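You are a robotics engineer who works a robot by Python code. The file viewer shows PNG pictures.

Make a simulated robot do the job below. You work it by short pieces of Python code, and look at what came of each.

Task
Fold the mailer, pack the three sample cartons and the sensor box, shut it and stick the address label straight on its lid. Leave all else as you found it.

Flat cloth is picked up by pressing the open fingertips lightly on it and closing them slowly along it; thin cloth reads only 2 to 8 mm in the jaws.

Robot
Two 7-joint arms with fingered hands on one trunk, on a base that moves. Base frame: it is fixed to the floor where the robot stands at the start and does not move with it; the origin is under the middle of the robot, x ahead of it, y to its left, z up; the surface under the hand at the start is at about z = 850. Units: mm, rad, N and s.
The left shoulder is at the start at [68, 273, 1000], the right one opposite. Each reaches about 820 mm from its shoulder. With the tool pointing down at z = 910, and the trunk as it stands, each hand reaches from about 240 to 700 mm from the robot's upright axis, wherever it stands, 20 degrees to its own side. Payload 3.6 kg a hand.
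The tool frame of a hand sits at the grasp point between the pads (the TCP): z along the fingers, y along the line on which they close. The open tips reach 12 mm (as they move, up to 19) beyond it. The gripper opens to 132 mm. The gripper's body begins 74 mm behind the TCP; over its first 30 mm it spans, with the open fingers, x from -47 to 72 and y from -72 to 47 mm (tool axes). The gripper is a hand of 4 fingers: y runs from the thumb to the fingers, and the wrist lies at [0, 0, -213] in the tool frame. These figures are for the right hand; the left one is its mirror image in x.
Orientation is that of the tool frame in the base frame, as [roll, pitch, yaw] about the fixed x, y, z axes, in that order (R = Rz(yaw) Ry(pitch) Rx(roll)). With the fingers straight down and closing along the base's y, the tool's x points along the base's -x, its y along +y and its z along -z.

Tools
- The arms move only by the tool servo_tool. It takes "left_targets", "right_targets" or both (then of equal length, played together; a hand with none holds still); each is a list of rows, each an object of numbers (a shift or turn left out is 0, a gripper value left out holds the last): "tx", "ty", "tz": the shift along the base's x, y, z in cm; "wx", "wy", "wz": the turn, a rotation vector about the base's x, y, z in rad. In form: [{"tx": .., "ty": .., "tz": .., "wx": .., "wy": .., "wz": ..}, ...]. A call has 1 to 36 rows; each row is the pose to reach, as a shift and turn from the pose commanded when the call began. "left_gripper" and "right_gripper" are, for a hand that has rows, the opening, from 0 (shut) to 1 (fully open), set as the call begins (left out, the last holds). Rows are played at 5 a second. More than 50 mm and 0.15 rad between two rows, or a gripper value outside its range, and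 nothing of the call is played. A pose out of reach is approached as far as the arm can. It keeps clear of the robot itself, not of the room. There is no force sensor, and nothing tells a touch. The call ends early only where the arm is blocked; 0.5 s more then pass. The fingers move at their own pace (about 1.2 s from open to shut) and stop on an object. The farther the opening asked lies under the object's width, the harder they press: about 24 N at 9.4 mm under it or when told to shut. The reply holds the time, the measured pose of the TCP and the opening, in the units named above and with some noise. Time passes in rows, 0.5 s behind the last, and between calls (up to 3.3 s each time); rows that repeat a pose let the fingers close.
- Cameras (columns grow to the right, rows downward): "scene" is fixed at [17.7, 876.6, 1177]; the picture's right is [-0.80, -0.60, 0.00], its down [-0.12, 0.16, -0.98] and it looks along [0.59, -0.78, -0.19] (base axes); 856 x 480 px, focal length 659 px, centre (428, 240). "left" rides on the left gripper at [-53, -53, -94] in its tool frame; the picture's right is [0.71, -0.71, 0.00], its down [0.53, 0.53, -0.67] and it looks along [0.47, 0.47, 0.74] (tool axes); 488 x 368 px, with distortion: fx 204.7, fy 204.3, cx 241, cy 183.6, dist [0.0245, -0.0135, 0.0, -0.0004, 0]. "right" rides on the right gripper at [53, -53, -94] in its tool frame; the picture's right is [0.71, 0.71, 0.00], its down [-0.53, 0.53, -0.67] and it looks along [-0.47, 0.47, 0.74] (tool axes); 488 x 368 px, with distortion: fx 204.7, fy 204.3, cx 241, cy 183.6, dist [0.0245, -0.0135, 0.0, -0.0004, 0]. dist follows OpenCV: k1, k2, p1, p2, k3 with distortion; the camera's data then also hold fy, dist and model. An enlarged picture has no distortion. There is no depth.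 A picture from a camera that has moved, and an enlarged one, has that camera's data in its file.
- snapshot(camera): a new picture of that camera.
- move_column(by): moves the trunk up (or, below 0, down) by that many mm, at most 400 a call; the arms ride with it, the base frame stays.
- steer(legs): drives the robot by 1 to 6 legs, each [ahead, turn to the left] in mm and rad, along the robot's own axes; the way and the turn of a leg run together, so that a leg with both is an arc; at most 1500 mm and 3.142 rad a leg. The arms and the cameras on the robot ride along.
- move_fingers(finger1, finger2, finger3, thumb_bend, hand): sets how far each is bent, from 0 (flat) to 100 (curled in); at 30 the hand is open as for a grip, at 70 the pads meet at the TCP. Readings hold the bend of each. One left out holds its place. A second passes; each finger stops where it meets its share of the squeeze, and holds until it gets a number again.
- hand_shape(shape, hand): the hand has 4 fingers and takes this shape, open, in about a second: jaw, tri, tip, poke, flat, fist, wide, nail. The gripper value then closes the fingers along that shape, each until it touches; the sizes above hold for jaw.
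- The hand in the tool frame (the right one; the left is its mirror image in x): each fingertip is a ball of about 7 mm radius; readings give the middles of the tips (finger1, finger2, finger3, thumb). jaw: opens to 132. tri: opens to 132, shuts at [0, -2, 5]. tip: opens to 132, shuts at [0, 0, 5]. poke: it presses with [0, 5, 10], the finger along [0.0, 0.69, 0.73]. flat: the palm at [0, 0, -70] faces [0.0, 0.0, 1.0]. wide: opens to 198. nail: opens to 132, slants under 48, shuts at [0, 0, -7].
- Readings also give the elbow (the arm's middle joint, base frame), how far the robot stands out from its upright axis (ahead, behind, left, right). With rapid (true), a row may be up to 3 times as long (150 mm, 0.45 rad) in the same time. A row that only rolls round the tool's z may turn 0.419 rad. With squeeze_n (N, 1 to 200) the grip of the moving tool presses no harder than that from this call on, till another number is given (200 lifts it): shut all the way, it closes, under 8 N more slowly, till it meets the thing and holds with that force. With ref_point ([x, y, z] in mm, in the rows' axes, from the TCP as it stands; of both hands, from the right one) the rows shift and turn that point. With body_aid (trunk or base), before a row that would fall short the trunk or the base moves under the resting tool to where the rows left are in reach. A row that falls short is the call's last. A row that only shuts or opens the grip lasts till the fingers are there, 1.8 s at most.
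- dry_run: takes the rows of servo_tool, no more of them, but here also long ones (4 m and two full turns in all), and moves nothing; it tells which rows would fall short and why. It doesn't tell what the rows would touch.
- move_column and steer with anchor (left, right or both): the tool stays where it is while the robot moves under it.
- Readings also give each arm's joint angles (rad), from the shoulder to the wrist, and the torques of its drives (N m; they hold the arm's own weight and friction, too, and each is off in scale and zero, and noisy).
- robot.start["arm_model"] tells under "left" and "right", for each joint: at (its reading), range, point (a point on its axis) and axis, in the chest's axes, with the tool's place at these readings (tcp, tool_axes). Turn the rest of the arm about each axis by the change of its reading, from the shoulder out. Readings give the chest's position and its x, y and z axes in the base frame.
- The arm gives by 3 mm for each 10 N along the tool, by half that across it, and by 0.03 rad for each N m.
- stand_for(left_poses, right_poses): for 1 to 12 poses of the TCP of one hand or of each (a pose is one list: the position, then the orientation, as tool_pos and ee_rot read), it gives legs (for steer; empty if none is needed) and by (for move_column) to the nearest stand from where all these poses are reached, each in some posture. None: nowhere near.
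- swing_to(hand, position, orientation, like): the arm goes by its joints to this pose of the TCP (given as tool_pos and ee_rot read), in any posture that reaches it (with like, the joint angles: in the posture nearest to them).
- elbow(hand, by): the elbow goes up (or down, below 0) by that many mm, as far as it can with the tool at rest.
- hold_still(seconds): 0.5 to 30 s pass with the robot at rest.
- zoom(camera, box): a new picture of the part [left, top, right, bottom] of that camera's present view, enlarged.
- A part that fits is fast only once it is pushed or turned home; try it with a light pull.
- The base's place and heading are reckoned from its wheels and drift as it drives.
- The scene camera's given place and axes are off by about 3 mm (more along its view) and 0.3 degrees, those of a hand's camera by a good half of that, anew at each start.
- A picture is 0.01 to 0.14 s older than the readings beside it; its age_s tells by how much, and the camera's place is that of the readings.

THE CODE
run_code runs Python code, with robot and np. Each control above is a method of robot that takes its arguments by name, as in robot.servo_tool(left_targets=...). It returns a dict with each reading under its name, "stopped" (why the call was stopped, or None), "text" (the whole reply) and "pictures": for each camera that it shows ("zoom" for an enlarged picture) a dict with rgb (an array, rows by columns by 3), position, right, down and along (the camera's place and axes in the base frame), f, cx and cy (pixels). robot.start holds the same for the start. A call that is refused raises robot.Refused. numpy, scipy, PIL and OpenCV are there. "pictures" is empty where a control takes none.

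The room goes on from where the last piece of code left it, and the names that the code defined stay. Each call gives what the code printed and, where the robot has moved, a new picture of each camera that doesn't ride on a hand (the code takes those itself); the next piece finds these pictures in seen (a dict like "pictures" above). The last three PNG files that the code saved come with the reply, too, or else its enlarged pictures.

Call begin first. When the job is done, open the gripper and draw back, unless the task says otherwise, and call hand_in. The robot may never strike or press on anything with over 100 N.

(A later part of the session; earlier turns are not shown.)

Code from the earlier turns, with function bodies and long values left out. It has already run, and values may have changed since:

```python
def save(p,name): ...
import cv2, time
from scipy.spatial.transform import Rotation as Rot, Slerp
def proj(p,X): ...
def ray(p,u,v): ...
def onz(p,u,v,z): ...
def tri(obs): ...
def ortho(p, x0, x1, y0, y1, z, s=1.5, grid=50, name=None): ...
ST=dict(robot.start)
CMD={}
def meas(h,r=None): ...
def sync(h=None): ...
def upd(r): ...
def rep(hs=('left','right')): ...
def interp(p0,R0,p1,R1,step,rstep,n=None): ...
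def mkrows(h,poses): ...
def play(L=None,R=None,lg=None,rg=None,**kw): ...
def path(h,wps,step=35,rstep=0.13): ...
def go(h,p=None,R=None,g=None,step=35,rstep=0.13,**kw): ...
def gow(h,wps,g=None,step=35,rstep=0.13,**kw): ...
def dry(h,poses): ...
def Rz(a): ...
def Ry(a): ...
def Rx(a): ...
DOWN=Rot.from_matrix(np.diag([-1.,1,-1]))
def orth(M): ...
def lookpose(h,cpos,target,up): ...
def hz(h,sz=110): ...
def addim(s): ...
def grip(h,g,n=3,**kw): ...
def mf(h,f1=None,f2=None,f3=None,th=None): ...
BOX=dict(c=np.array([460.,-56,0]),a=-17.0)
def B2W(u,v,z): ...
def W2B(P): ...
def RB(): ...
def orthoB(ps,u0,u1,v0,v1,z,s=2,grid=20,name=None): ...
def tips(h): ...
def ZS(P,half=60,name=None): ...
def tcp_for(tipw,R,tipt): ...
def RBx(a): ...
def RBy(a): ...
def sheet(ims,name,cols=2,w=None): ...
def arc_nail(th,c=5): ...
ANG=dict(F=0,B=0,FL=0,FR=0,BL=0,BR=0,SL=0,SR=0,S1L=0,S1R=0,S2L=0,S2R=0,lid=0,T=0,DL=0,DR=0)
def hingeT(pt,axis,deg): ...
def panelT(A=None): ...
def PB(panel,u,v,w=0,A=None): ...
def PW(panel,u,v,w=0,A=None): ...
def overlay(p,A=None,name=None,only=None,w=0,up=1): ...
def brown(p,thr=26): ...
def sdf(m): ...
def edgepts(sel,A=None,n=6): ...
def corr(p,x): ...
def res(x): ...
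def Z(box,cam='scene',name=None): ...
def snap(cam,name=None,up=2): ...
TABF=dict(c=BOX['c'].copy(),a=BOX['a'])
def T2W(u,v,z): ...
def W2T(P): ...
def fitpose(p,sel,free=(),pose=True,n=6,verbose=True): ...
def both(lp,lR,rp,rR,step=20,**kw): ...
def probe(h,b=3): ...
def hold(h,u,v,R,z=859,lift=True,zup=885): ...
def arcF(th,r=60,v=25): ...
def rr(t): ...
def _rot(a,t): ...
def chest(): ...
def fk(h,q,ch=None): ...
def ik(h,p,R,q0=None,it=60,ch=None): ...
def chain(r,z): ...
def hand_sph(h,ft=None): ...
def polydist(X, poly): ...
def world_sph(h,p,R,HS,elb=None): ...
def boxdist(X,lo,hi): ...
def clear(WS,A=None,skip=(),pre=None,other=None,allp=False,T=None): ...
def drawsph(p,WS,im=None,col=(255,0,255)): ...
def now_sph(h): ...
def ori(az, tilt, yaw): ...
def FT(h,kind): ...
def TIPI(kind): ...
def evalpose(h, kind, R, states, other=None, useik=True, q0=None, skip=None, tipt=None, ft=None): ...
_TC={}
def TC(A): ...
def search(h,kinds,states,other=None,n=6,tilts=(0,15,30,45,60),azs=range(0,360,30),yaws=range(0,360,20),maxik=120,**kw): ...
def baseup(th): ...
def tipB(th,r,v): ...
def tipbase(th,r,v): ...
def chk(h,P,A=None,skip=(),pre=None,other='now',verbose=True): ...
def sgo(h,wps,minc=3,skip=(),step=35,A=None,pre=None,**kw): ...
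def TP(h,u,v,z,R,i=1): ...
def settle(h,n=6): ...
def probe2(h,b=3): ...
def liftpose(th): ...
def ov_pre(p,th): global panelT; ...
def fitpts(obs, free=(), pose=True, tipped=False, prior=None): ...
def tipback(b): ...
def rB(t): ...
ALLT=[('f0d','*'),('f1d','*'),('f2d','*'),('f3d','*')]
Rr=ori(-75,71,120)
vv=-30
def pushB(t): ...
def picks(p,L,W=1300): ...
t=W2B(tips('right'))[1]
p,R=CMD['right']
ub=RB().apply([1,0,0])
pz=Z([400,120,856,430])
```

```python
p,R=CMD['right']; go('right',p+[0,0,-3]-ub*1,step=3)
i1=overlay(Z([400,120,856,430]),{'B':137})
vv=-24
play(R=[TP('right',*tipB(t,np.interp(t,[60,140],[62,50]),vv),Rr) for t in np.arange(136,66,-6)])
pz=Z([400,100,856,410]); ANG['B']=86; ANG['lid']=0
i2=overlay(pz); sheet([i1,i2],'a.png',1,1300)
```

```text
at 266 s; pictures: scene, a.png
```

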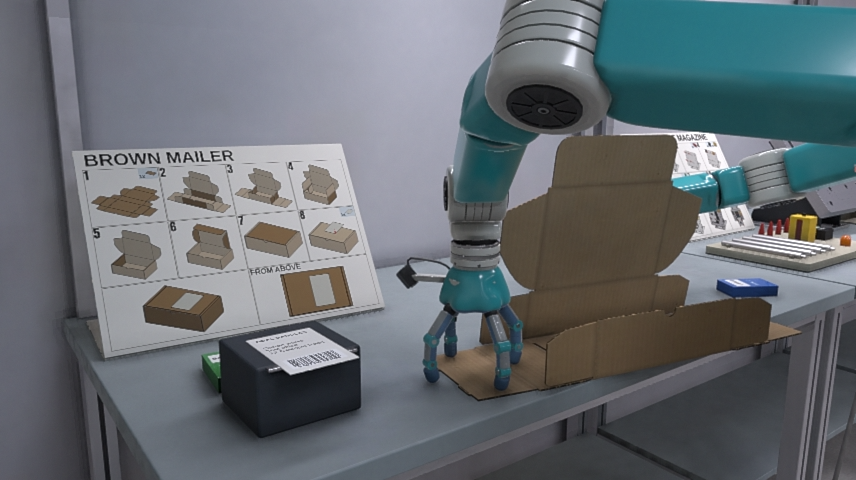

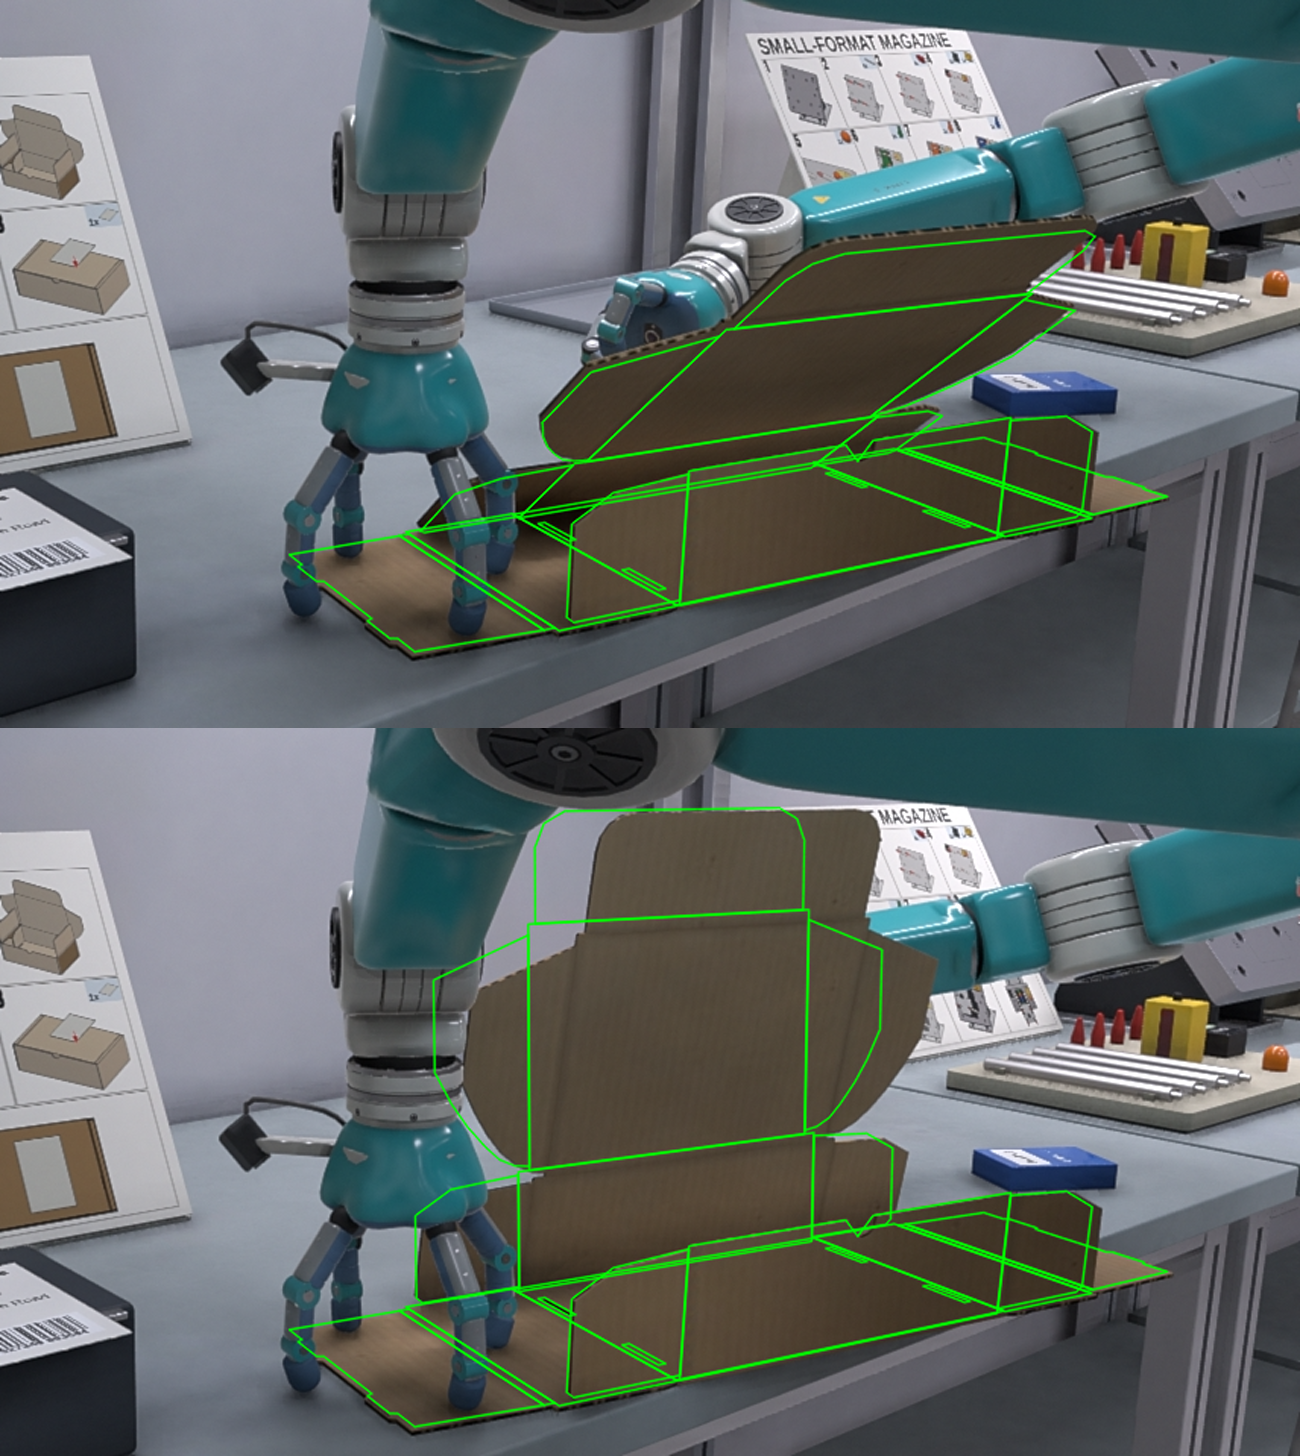

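```python
SEL3={'T':[0,1,2,3,4,5,6,7],'DR':[2,3,4,5,6,7],'DL':[7],'BR':[3,4],'S2L':[7,9,10],'SL':[0],'S2R':[0,1],'FR':[2,3]}
ANG['B']=96; fitpose(pz,SEL3,free=('B','lid'))
t=tipB(60,62,vv)
sgo('right',[TP('right',t[0],-240,t[2]+10,Rr),TP('right',t[0]-20,-270,1000,ori(-80,45,110))],step=30)
upd(robot.hold_still(seconds=10))
pz=Z([400,100,856,410]); fitpose(pz,SEL3,free=('B','lid')); sheet([overlay(pz)],'a.png',1,1300)
```

```text
box [-143.7    7.5] a -28.38 {'B': np.float64(74.5), 'lid': np.float64(225.4)} res 4.09
  chk right (-8.6, 'f1d', 'lid', 1) of 12 q [1.06, 1.57, -1.15, 1.88, -0.83, 0.83, 0.39]
Traceback (most recent call last):
  File "code61", line 5, in <module>
    sgo('right',[TP('right',t[0],-240,t[2]+10,Rr),TP('right',t[0]-20,-270,1000,ori(-80,45,110))],step=30)
    ~~~^^^^^^^^^^^^^^^^^^^^^^^^^^^^^^^^^^^^^^^^^^^^^^^^^^^^^^^^^^^^^^^^^^^^^^^^^^^^^^^^^^^^^^^^^^^^^^^^^^
  File "code43", line 17, in sgo
    if w[0]<minc: raise RuntimeError('clearance '+str(w))
                  ^^^^^^^^^^^^^^^^^^^^^^^^^^^^^^^^^^^^^^^
RuntimeError: clearance (-8.6, 'f1d', 'lid', 1)
at 266 s; pictures: none, as the robot has not moved
```

```python
def brown(p,thr=0.13):
    im=cv2.GaussianBlur(p['rgb'].astype(np.float32),(0,0),0.8)
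    r,g,b=im[...,0],im[...,1],im[...,2]
    return ((r-b)/(r+b+10)>thr)&((r-g)/(r+g+10)<0.24)&(r>g)
BOX['c']=T2W(-143,14.4,0); BOX['a']=-27.6; ANG['B']=96; ANG['lid']=0
fitpose(pz,SEL3,free=('B','lid'))
t=tipB(60,62,vv)
sgo('right',[TP('right',t[0],-240,t[2]+10,Rr),TP('right',t[0]-20,-270,1000,ori(-80,45,110))],step=30)
upd(robot.hold_still(seconds=10))
pz=Z([400,100,856,410]); fitpose(pz,SEL3,free=('B','lid')); sheet([overlay(pz)],'a.png',1,1300)
```

```text
box [-148.    15.7] a -27.57 {'B': np.float64(95.6), 'lid': np.float64(2.9)} res 0.83
  chk right (26.4, 'f0p', 'table', 0) of 12 q [1.09, 1.55, -1.17, 1.88, -0.84, 0.83, 0.4]
box [-147.8   15.6] a -27.58 {'B': np.float64(95.6), 'lid': np.float64(3.2)} res 0.70
at 280 s; pictures: scene, a.png
```

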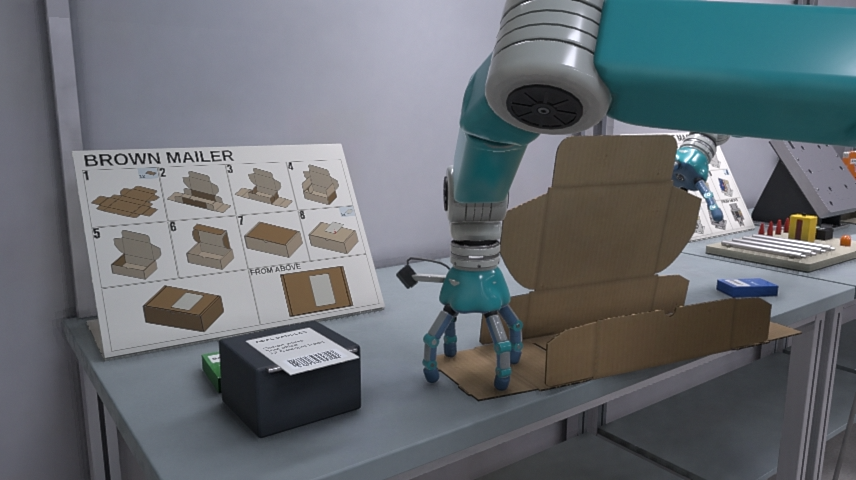

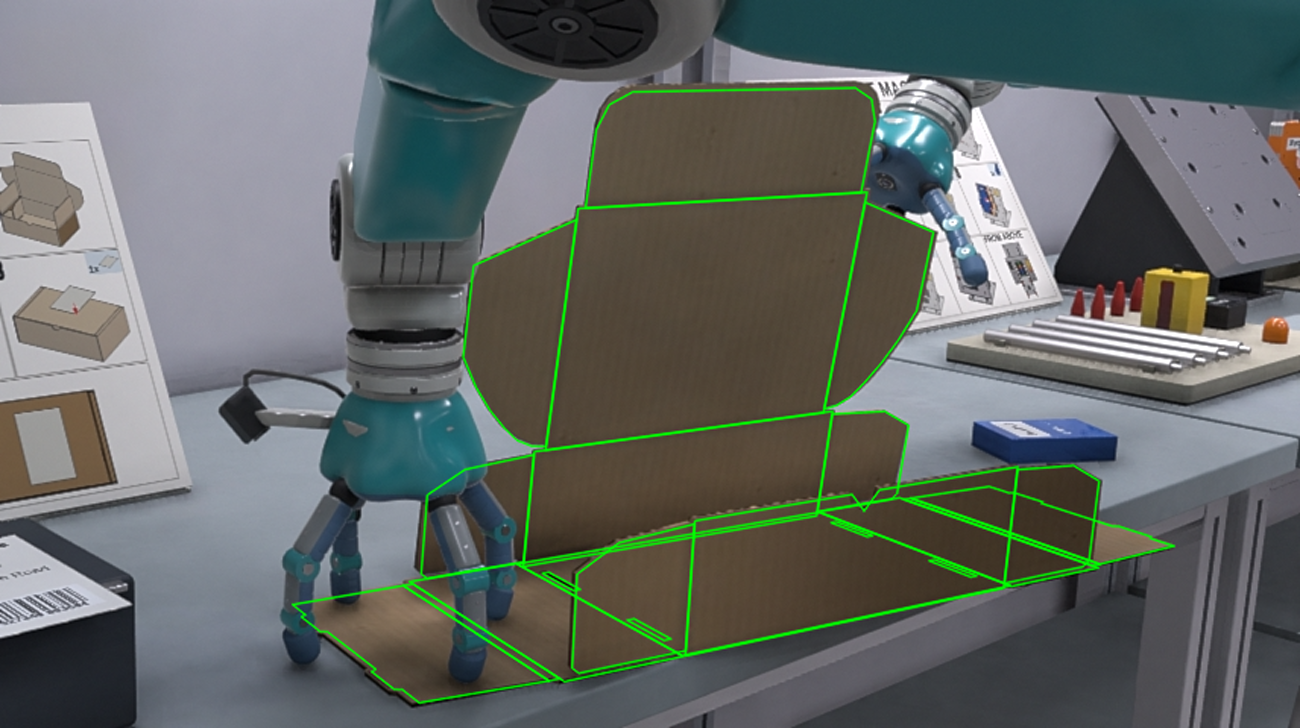

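```python
BOX['c']=T2W(-145.5,15,0)
def tipIn(th,r,v): return tuple(PB('B',76.5+r,v,7.5,{'B':th}))
Rr=ori(180,15,285); vv=0
W=[(B2W(-60,-260,1060),ori(-90,15,170)),(B2W(-90,-150,1040),ori(180,10,240)),TP('right',20,vv,975,Rr),TP('right',*tipIn(103,98,vv),Rr)]
print(dry('right',W)); sgo('right',W)
def unfold(to):
    play(R=[TP('right',*tipIn(t,98,vv),Rr) for t in np.linspace(100,to,8)])
    i1=overlay(Z([400,100,856,410]),{'B':to,'lid':0})
    play(R=[TP('right',*tipIn(t,98,vv),Rr) for t in np.linspace(to,106,6)])
    pz=Z([400,100,856,410]); fitpose(pz,{'T':[0,1,2,3],'DL':[7],'DR':[6,7]},free=('B',),pose=False); sheet([i1,overlay(pz)],'a.png',2)
unfold(68)
```

```text
right hand would fall short: row 1, 2, 3, 4 (row 1: joint 4 at its end (1 is at the shoulder); short by 69.0 mm and 0.332 rad; another posture of the arm reaches the last pose; with body_aid the robot looks for a place from which the rows are in reach)
right fingertips at the last pose, as now bent (base frame): [[274.0, 20.0, 936.0], [366.0, -20.0, 947.0], [265.0, -17.0, 939.0], [290.0, -3.0, 949.0]]
  ik fails at 7 [0.73, 0.85, -0.07, 2.49, -1.38, 1.99, 0.79]
Traceback (most recent call last):
  File "code63", line 6, in <module>
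    print(dry('right',W)); sgo('right',W)
                           ~~~^^^^^^^^^^^
  File "code43", line 17, in sgo
    if w[0]<minc: raise RuntimeError('clearance '+str(w))
                  ^^^^^^^^^^^^^^^^^^^^^^^^^^^^^^^^^^^^^^^
RuntimeError: clearance (-99, 'ik', 7)
at 280 s; pictures: scene
```

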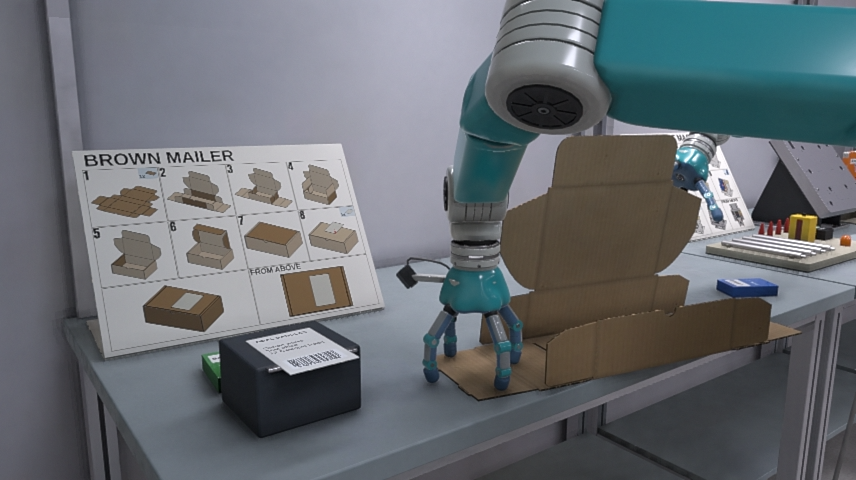

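```python
rng=np.random.default_rng(0)
def bodyd(WS):
    X,r,L=WS; c=np.array(ST['chest position']); m=L!='fore'
    d=boxdist(X[m]-[c[0],c[1],0],[-20,-20,c[2]-330],[20,20,c[2]+120])-125-r[m]
    return d.min()
def fastchk(h,P,HS,o,A,skip,minc,pre=None):
    q=None; w=999; T=TC(A)
    for n,(p,R) in enumerate(P):
        qn,e,PP=ik(h,np.array(p),R,q,it=25)
        if e>5e-3: return -99+n/len(P)
        q=qn
        if q[3]>2.42 or q[3]<0.45 or abs(q[5])>1.93: return -98+n/len(P)
        WS=world_sph(h,np.array(p),R,HS,PP[3])
        c=min(clear(WS,A,skip,pre,o,T=T)[0],bodyd(WS))
        ramp=min(n+1,len(P)-n)
        need=minc*min(1,(ramp-1)/4)   # little room is asked for at the two ends
        if c<need-0.5: return -50+n/len(P)
        w=min(w,c-need)
    return w
def plan(h,goal,minc=12,A=None,skip=(),tries=400,pre_=(),post=(),verbose=True):
    p0,R0=CMD[h] if not pre_ else pre_[-1]; p1,R1=goal; HS=hand_sph(h); o=now_sph('left' if h=='right' else 'right')
    rv=(R0.inv()*R1).as_rotvec(); t0=time.time()
    # split the turn into a roll about the tool's z and a lean
    z0,z1=R0.apply([0,0,1]),R1.apply([0,0,1]); ax=np.cross(z0,z1); an=np.arctan2(np.linalg.norm(ax),z0@z1); ax=ax/(np.linalg.norm(ax)+1e-9)
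    roll=((Rot.from_rotvec(ax*an)*R0).inv()*R1).as_rotvec()[2]
    q7=ST[h+'_joint angles'][6]; sg=1 if h=='right' else -1
    rolls=sorted([roll,roll-2*np.pi*np.sign(roll)],key=abs); rolls=[r for r in rolls if abs(q7+sg*r)<3.9] or rolls
    for it in range(tries):
        rl=rolls[it%len(rolls)]; s=0 if it<len(rolls) else min(1,0.25+it/80)
        W=[]
        for f in (1/3,2/3):
            ff=np.clip(f+s*rng.normal()*.2,0,1); fr=np.clip(f+s*rng.normal()*.15,0,1)
            R=Rot.from_rotvec(s*rng.normal(size=3)*[.25,.25,0])*Rot.from_rotvec(ax*an*ff)*R0*Rot.from_rotvec([0,0,rl*fr])
            W.append((p0+(p1-p0)*f+s*(rng.normal(size=3)*[60,60,35]+[0,0,45]),R))
        W=list(pre_)+W+[goal]+list(post); P=path(h,W,25,0.13)
        w=fastchk(h,P,HS,o,A,skip,minc)
        if w>-1:
            t=dry(h,P[::max(1,int(np.ceil(len(P)/34)))]+[P[-1]])
            if t.startswith('every'):
                if verbose: print('  plan',h,'try',it,'spare %.1f'%w,'n',len(P))
                return W
        if time.time()-t0>100: break
    raise RuntimeError('no plan')
def pgo(h,goal,step=30,kw={},**k):
    W=plan(h,goal,**k)
    if not gow(h,W,step=step,**kw): raise RuntimeError('stopped')
Rr=ori(180,10,275); vv=10
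pgo('right',TP('right',*tipIn(106,98,vv),Rr)); rep(['right'])
```

```text
Traceback (most recent call last):
  File "code64", line 49, in <module>
    pgo('right',TP('right',*tipIn(106,98,vv),Rr)); rep(['right'])
    ~~~^^^^^^^^^^^^^^^^^^^^^^^^^^^^^^^^^^^^^^^^^^
  File "code64", line 46, in pgo
    W=plan(h,goal,**k)
  File "code64", line 44, in plan
    raise RuntimeError('no plan')
RuntimeError: no plan
at 280 s; pictures: none, as the robot has not moved
```

```python
rep(['right']); print(ST['right_elbow'],W2B(ST['right_tool_pos']),ST['chest position'])
g=TP('right',*tipIn(106,98,vv),Rr)
for q0 in (None,[1.7,.6,-1.7,1.9,-1.5,1,-2],[1.7,.6,-1.7,1.9,-1.5,1,2.5]):
    q,e,PP=ik('right',*g,q0); WS=world_sph('right',*g,hand_sph('right'),PP[3]); print(np.round(q,2).tolist(),e,clear(WS,other=now_sph('left')),bodyd(WS))
print(bodyd(now_sph('right')),clear(now_sph('right')))
```

```text
right pos [ 376.8 -290.5 1004.7] err [-0.6  2.2  0.6] roterr 0.007 w 15.5 q [1.06, 1.55, -1.13, 1.89, -0.85, 0.83, 0.42]
[79.9, -568.5, 1207.2] [ 181.  -233.2 1004.7] [-74.7, -0.1, 1161.4]
[1.59, 0.29, -1.44, 1.75, -1.74, 1.52, -0.95] 2.3291160439911188e-05 (np.float64(8.31983147261063), np.str_('fore'), 'T') 123.45114589159255
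[1.88, 0.28, -1.72, 1.75, -1.51, 1.19, -0.94] 0.0017765379016803152 (np.float64(12.692602725775377), np.str_('f0m'), 'F') 123.45114589159255
[2.29, 0.12, -2.11, 1.74, 2.1, -0.71, 2.03] 0.0001236890841796869 (np.float64(12.692602725775377), np.str_('f0m'), 'F') 123.45114589159255
290.29291918949906 (np.float64(90.05508079383381), np.str_('f1d'), 'DR')
at 280 s; pictures: none, as the robot has not moved
```

```python
r=upd(robot.elbow(hand='right',by=120)); print(r['stopped'],r['right_elbow']); sync('right')
Rr=ori(180,15,275); vv=10
pgo('right',TP('right',30,vv,975,Rr),minc=10); rep(['right'])
sgo('right',[TP('right',*tipIn(103,102,vv),Rr)],minc=1)
def unfold(to,r=102):
    play(R=[TP('right',*tipIn(t,r,vv),Rr) for t in np.linspace(100,to,8)])
    i1=overlay(Z([400,100,856,410]),{'B':to,'lid':0})
    play(R=[TP('right',*tipIn(t,r,vv),Rr) for t in np.linspace(to,106,6)])
    pz=Z([400,100,856,410]); sheet([i1,overlay(pz,{'B':90,'lid':0})],'a.png',2); return pz
print(chk('right',[TP('right',*tipIn(68,102,vv),Rr)],{'B':68},[('f1d','*')]))
```

```text
None [108.5, -514.7, 1324.1]
Traceback (most recent call last):
  File "code66", line 4, in <module>
    pgo('right',TP('right',30,vv,975,Rr),minc=10); rep(['right'])
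    ~~~^^^^^^^^^^^^^^^^^^^^^^^^^^^^^^^^^^^^^^^^^^
  File "code64", line 46, in pgo
    W=plan(h,goal,**k)
  File "code64", line 44, in plan
    raise RuntimeError('no plan')
RuntimeError: no plan
at 282 s; pictures: scene
```

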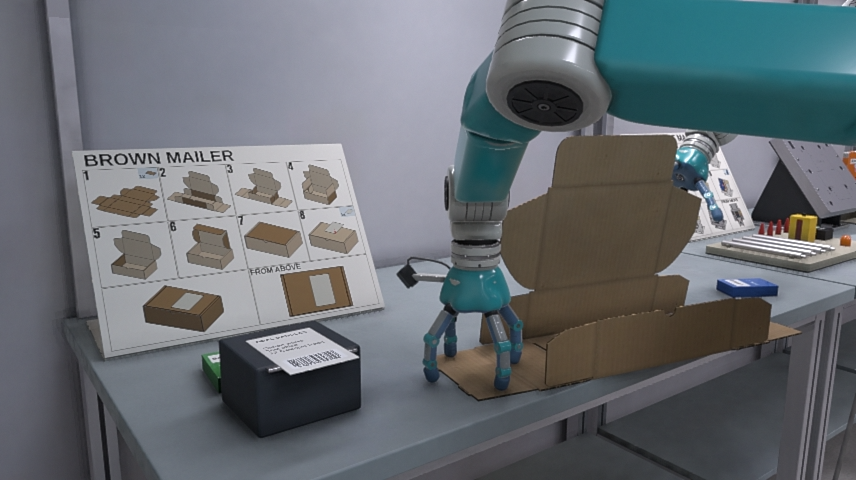

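```python
go('left',np.array(CMD['left'][0])+[0,0,25],step=10)
sgo('left',[(B2W(-10,290,1000),ori(0,0,90)),([350,340,1080],Rz(20)*DOWN)])
sgo('right',[([360,-380,1060],CMD['right'][1]),([330,-380,1100],Rz(100)*DOWN)])
rep(); snap('left','a.png'); snap('right','b.png')
tgt=T2W(-575,15,0); print(tgt,ST['robot x, y, heading'])
```

```text
chk left (43.0, 'f3d', 'S2L', 0) of 10 q [1.92, 1.42, -1.72, 1.86, -1.17, 1.47, -0.48]
  chk right (113.6, 'f1d', 'DR', 0) of 11 q [2.55, 1.38, -2.54, 1.87, -0.94, 1.24, 0.32]
left pos [ 346.8  336.5 1078.8] err [-3.2 -3.5 -1.2] roterr 0.003 w 99.8 q [1.92, 1.42, -1.72, 1.87, -1.17, 1.47, -0.47]
right pos [ 330.7 -380.9 1100.9] err [ 0.7 -0.9  0.9] roterr 0.006 w 15.9 q [2.26, 1.51, -2.11, 1.88, -1.09, 1.42, 0.43]
[-86.7 124.5   0. ] [-79.4, -5.0, 0.002]
at 289 s; pictures: scene, a.png, b.png
```

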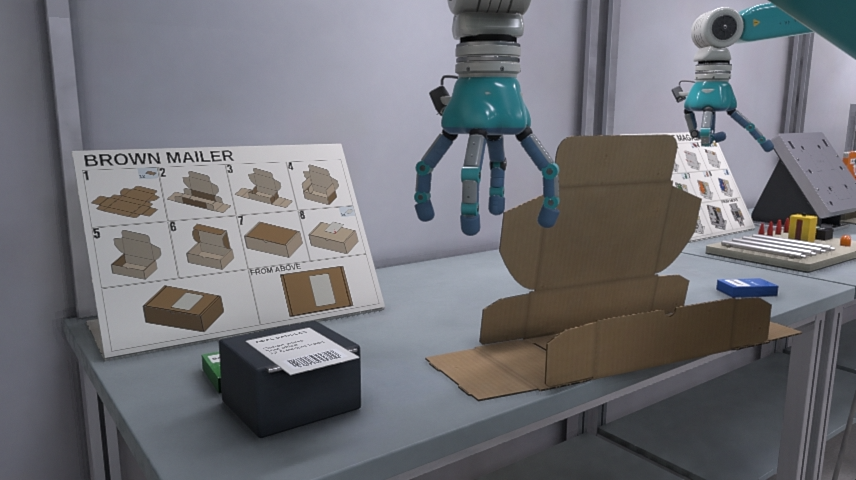

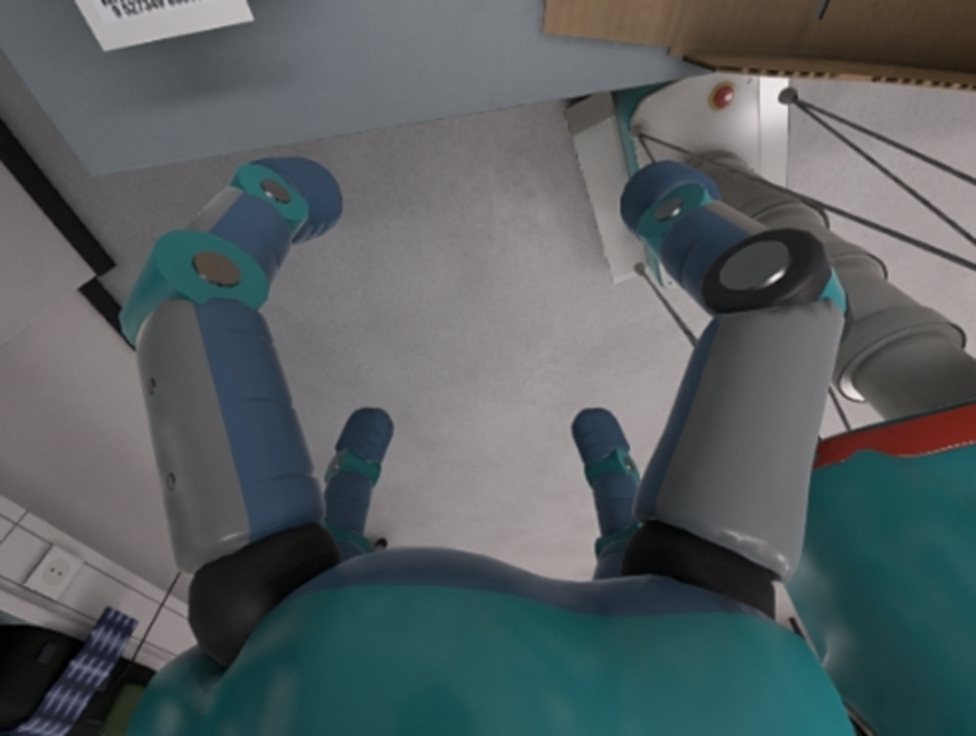

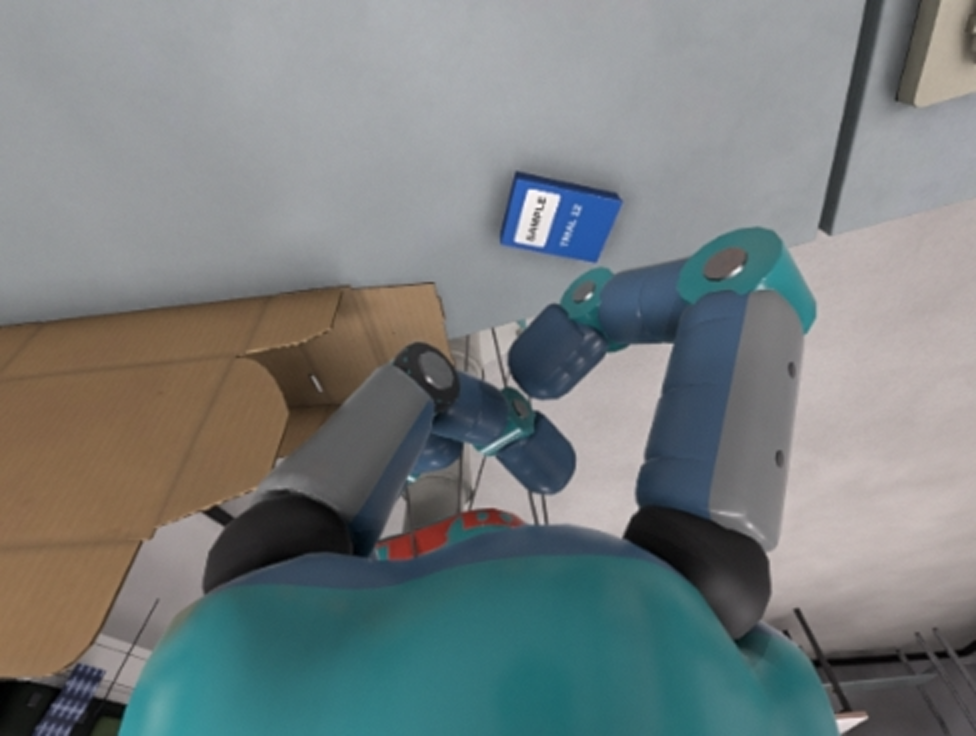

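```python
def drive(legs,**kw):
    r=upd(robot.steer(legs=[[float(a),float(b)] for a,b in legs],**kw)); print(r['stopped'],r['robot x, y, heading']); sync(); return r
def robT():
    x,y,a=ST['robot x, y, heading']; t=W2T([x,y,0]); return t[0],t[1],a-np.radians(TABF['a'])
drive([[-300,-0.8]])
u,v,a=robT(); d=(15-v)/np.sin(a); print(u,v,a,d)
drive([[d,0]])
u,v,a=robT(); print(u,v,a)
hd=np.arctan2(15-v,-575-u)
drive([[0,hd-a]])
u,v,a=robT(); print(u,v,a)
drive([[-575-u,0]]); print(robT())
sheet([overlay(snap('left'),up=2),overlay(snap('right'),up=2)],'a.png')
```

```text
None [-354.1, 125.8, -0.76]
-831.2441768074164 -61.28762052984342 -0.46591202103895546 -169.81567605144926
None [-483.9, 243.3, -0.762]
-989.5308460180632 13.54299052071002 -0.46791202103895546
None [-491.2, 225.9, -0.292]
-991.4737467879456 -5.226003501303921 0.0020879789610445676
None [-85.3, 103.3, -0.29]
(np.float64(-567.4625828075791), np.float64(-4.905347900008508), np.float64(0.004087978961044569))
at 299 s; pictures: scene, a.png
```

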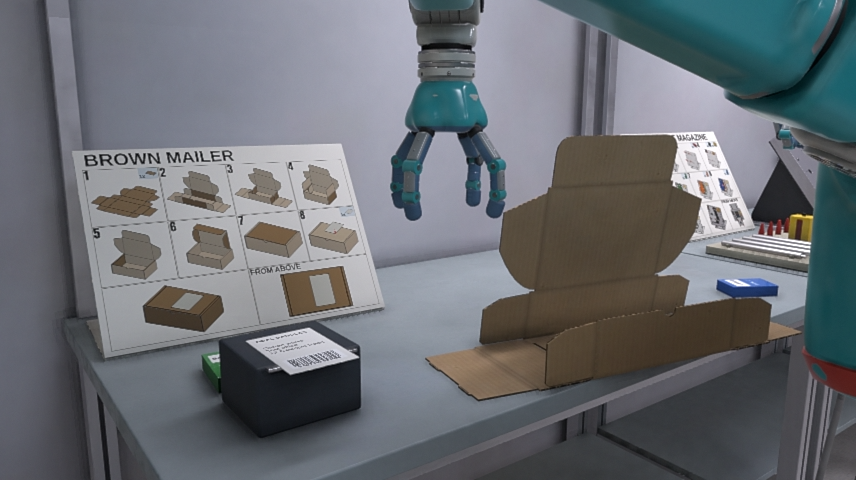

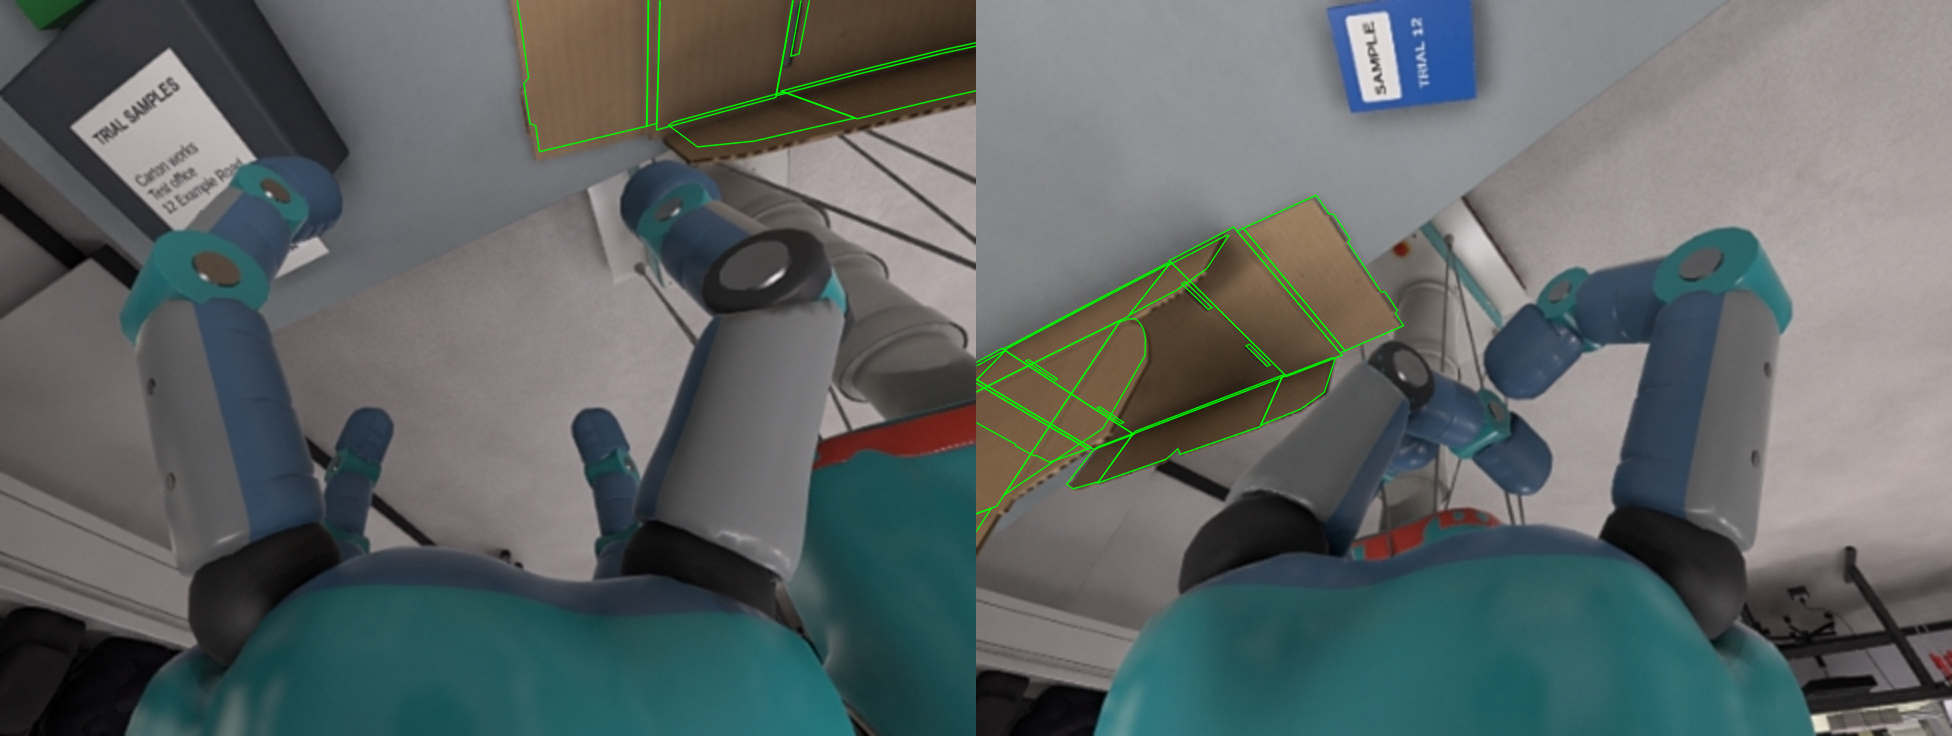

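```python
BOX['c']=BOX['c']+np.array([-1.5,1,0]); BOX['a']=-27.3
sgo('left',[(B2W(0,270,1000),ori(0,0,90)),(B2W(0,240,885),ori(0,0,90))]); go('left',B2W(0,240,860),step=8)
Rr=ori(180,15,275); vv=10
pgo('right',TP('right',30,vv,975,Rr),minc=8); rep(['right'])
```

```text
chk left (18.3, 'f3d', 'S2L', 11) of 12 q [1.68, 1.0, -1.92, 1.75, -1.38, 1.01, 0.78]
  plan right try 12 spare -0.4 n 25
right pos [267.5  32.  941.8] err [-3.3  1.7  1.5] roterr 0.005 w 15.6 q [2.04, 0.29, -1.77, 1.83, -1.51, 1.1, -1.13]
at 308 s; pictures: scene
```

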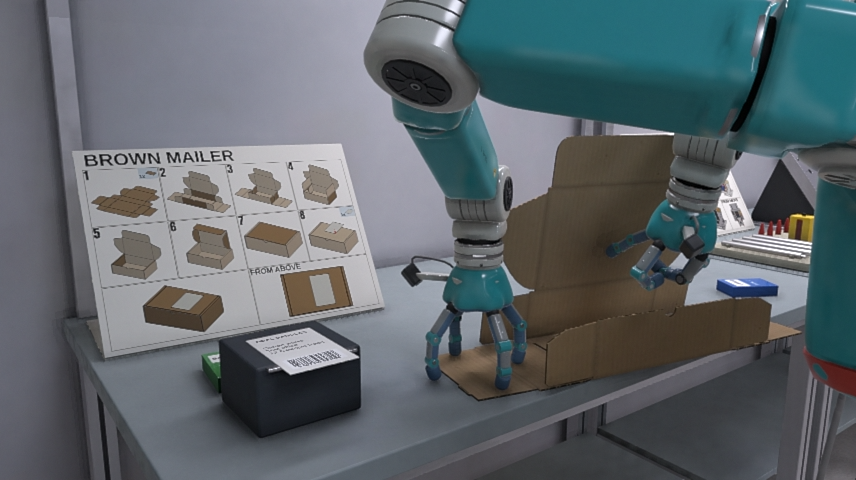

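```python
SELB={'T':[0,1,2,3],'DL':[2,3,4,5,6,7],'BL':[4],'lid':[]}
def unfold(to,r=125):
    P=[TP('right',*tipIn(t,r,vv),Rr) for t in np.linspace(102,to,8)]
    print(chk('right',P[-1:],{'B':to,'lid':0},[('f1d','*')]))
    play(R=P+P[-1:]*3)
    i1=overlay(Z([400,100,856,410]),{'B':to,'lid':0})
    play(R=[TP('right',*tipIn(t,r,vv),Rr) for t in np.linspace(to,104,6)])
    pz=Z([400,100,856,410]); sheet([i1,overlay(pz,{'B':90,'lid':0})],'a.png',1,1200); return pz
pz=unfold(70)
```

```text
chk right (14.4, 'f1m', 'lid', 0) of 1 q [1.95, 0.33, -1.81, 1.6, -1.48, 1.09, -1.42]
(14.4, 'f1m', 'lid', 0)
at 313 s; pictures: scene, a.png
```

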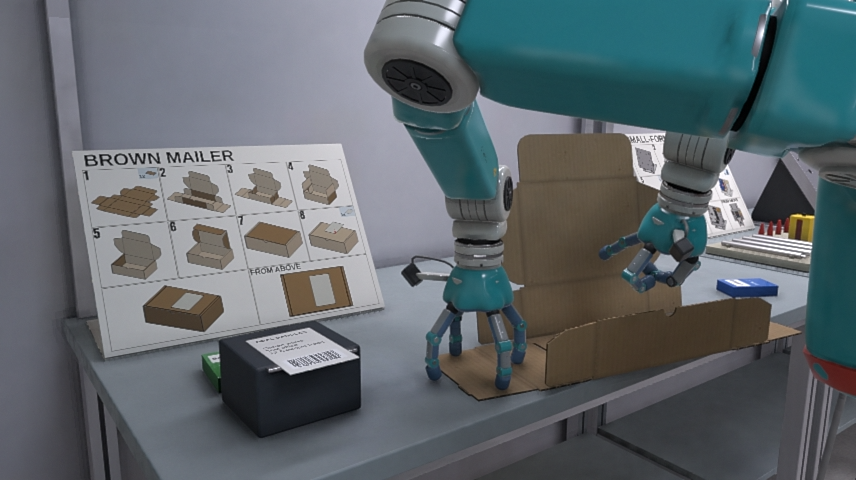

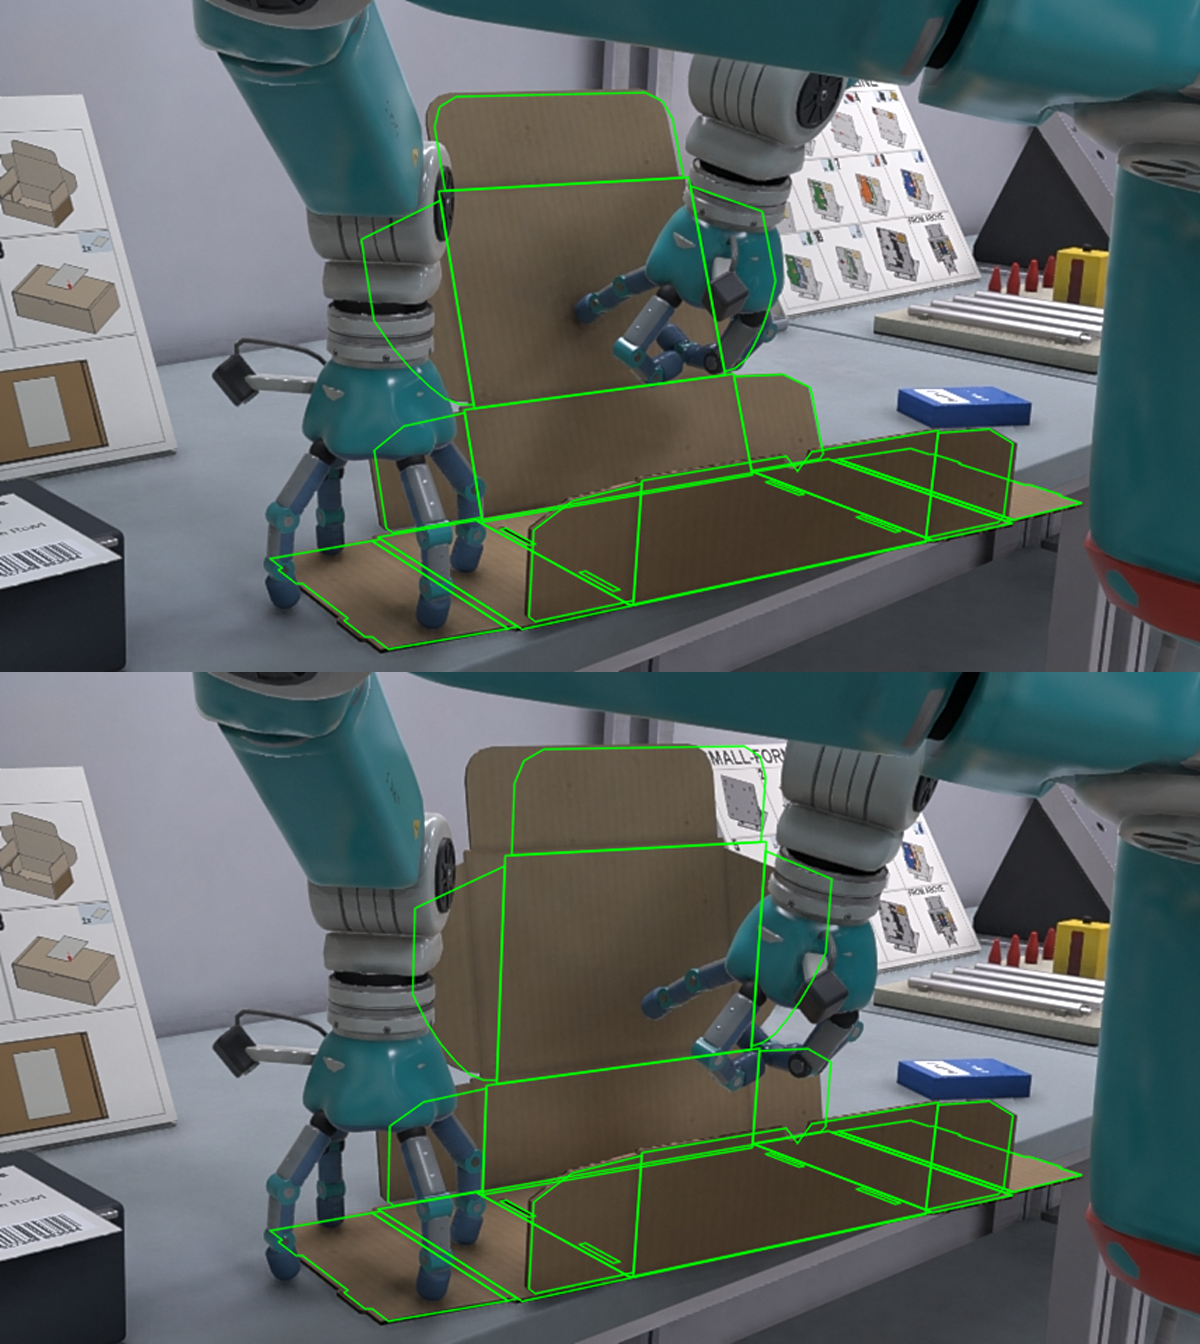

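```python
sgo('right',[TP('right',-10,-120,1000,ori(180,10,275))],A={'B':90})
go('left',np.array(CMD['left'][0])+[0,0,25],step=10)
sgo('left',[(B2W(-10,290,1000),ori(0,0,90)),(B2W(-150,250,1080),ori(0,0,70))])
ANG['B']=82; ANG['lid']=-2
pz=Z([410,120,810,410])
fitpose(pz,{'T':[0,1,2,3,4,5,6,7],'DL':[2,3,4,5,6,7],'BL':[2,3,4],'S2L':[0,1,3,5,7,9,10],'SL':[0],'S2R':[0,1],'FR':[2,3]},free=('B','lid'))
sheet([overlay(pz)],'a.png',1,1300); overlay(Z([460,260,600,360]),name='b.png')
```

```text
chk right (28.8, 'f0m', 'F', 0) of 5 q [2.08, 0.68, -1.8, 2.33, -1.53, 1.05, -1.05]
  chk left (45.6, 'f1d', 'S2L', 0) of 9 q [2.08, 1.55, -1.75, 2.32, -1.13, 1.41, 0.54]
box [-147.9   18.8] a -27.85 {'B': np.float64(82.4), 'lid': np.float64(-4.0)} res 0.95
at 318 s; pictures: scene, a.png, b.png
```

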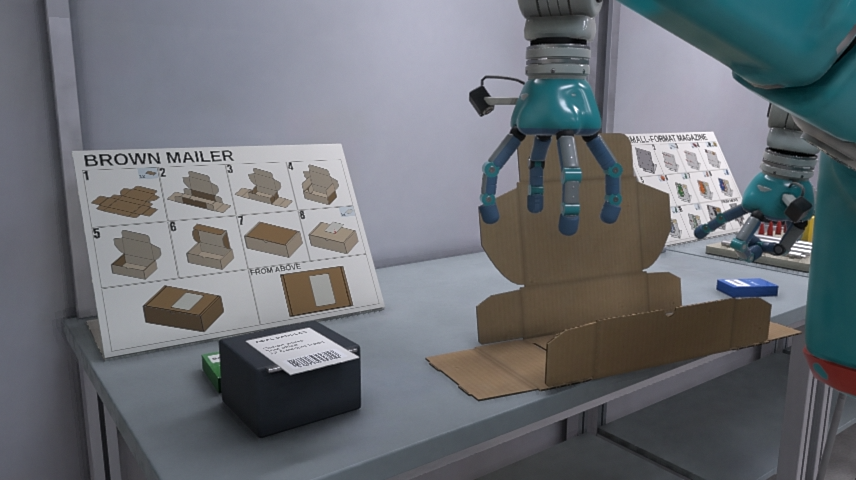

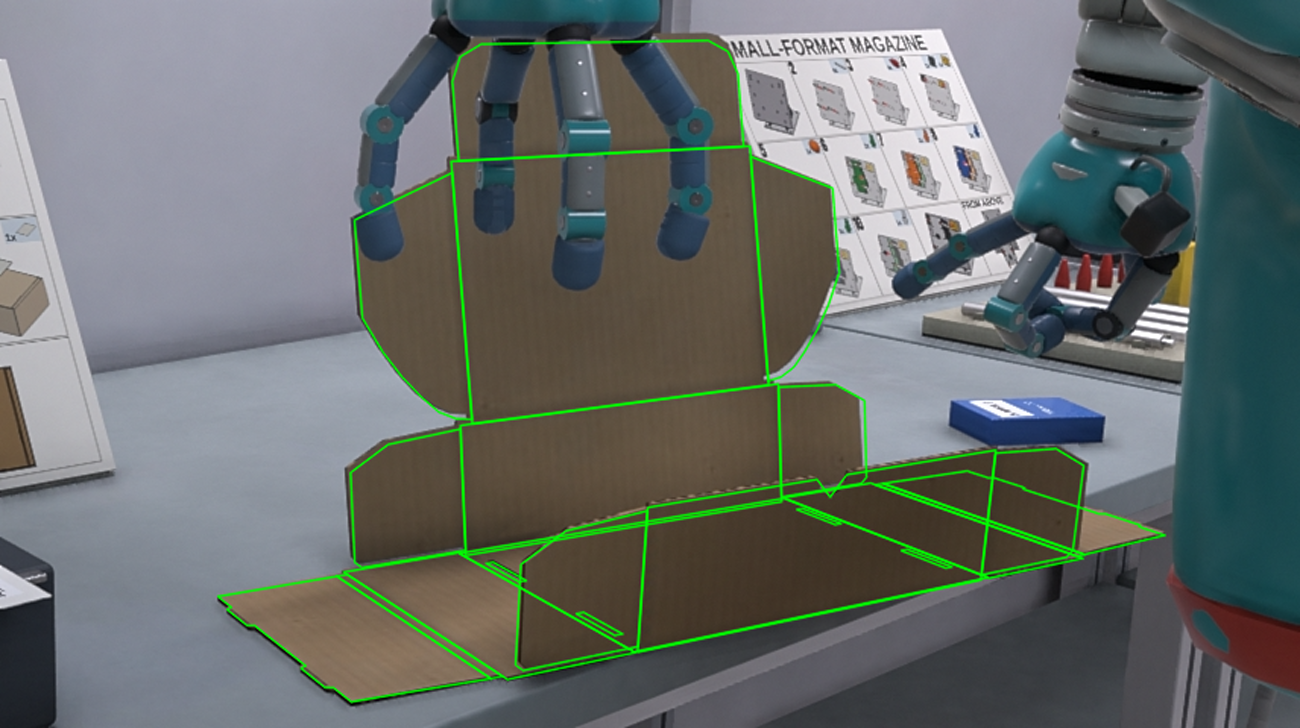

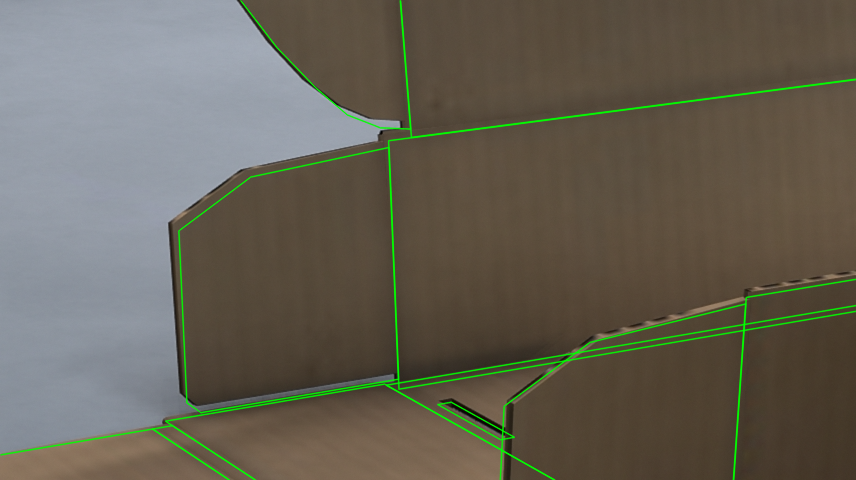

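```python
import inspect
def panelT(A=None):
    a=dict(ANG); a.update(A or {}); hz_=0.0
    T={'base':np.eye(4)}
    T['F']=hingeT([-76.5,0,hz_],[0,1,0],a['F']); T['B']=hingeT([76.5,0,hz_],[0,-1,0],a['B'])
    T['lid']=T['B']@hingeT([151,0,hz_],[0,-1,0],a['lid']); T['T']=T['lid']@hingeT([300,0,hz_],[0,-1,0],a['T'])
    for s,k in((1,'L'),(-1,'R')):
        T['F'+k]=T['F']@hingeT([0,s*117.5,hz_],[s,0,0],a['F'+k]); T['B'+k]=T['B']@hingeT([0,s*117.5,hz_],[s,0,0],a['B'+k])
        T['D'+k]=T['lid']@hingeT([0,s*109.5,hz_],[s,0,0],a['D'+k])
        T['S'+k]=hingeT([0,s*121,hz_],[s,0,0],a['S'+k]); T['S1'+k]=T['S'+k]@hingeT([0,s*195.5,hz_],[s,0,0],a['S1'+k]); T['S2'+k]=T['S1'+k]@hingeT([0,s*202,hz_],[s,0,0],a['S2'+k])
    return T
_TC.clear()
BOX['c']=T2W(-147,17,0); BOX['a']=-27.5
upd(robot.hand_shape(shape='wide',hand='left')); grip('left',0.8,6); f=settle('left'); print(f)
sgo('right',[(B2W(-40,-290,1020),CMD['right'][1])])
Rl=ori(0,0,135)
zt=867+f[:,2].max()
pgo('left',(B2W(0,0,965),Rl),minc=8)
sgo('left',[(B2W(0,0,zt),Rl)],minc=1,step=20); print(W2B(tips('left'))); overlay(snap('left'),name='a.png',up=2)
```

```text
[[-85.7  -0.1  -2.3]
 [  0.   86.4  -3.5]
 [ 86.   -0.1  -2.8]
 [  0.2 -86.1  -2.7]]
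  chk right (67.3, 'f0m', 'F', 0) of 6 q [2.13, 1.38, -1.97, 2.48, -1.47, 1.14, -1.64]
  plan left try 0 spare 25.7 n 15
  chk left (6.5, 'f0d', 'base', 5) of 6 q [1.84, 0.36, -1.95, 1.56, -1.25, 0.92, 1.98]
[[-60.5  61.2 867.4]
 [-60.9 -60.5 868.7]
 [ 61.1 -60.  868.5]
 [ 61.1  61.5 868.3]]
at 328 s; pictures: scene, a.png
```

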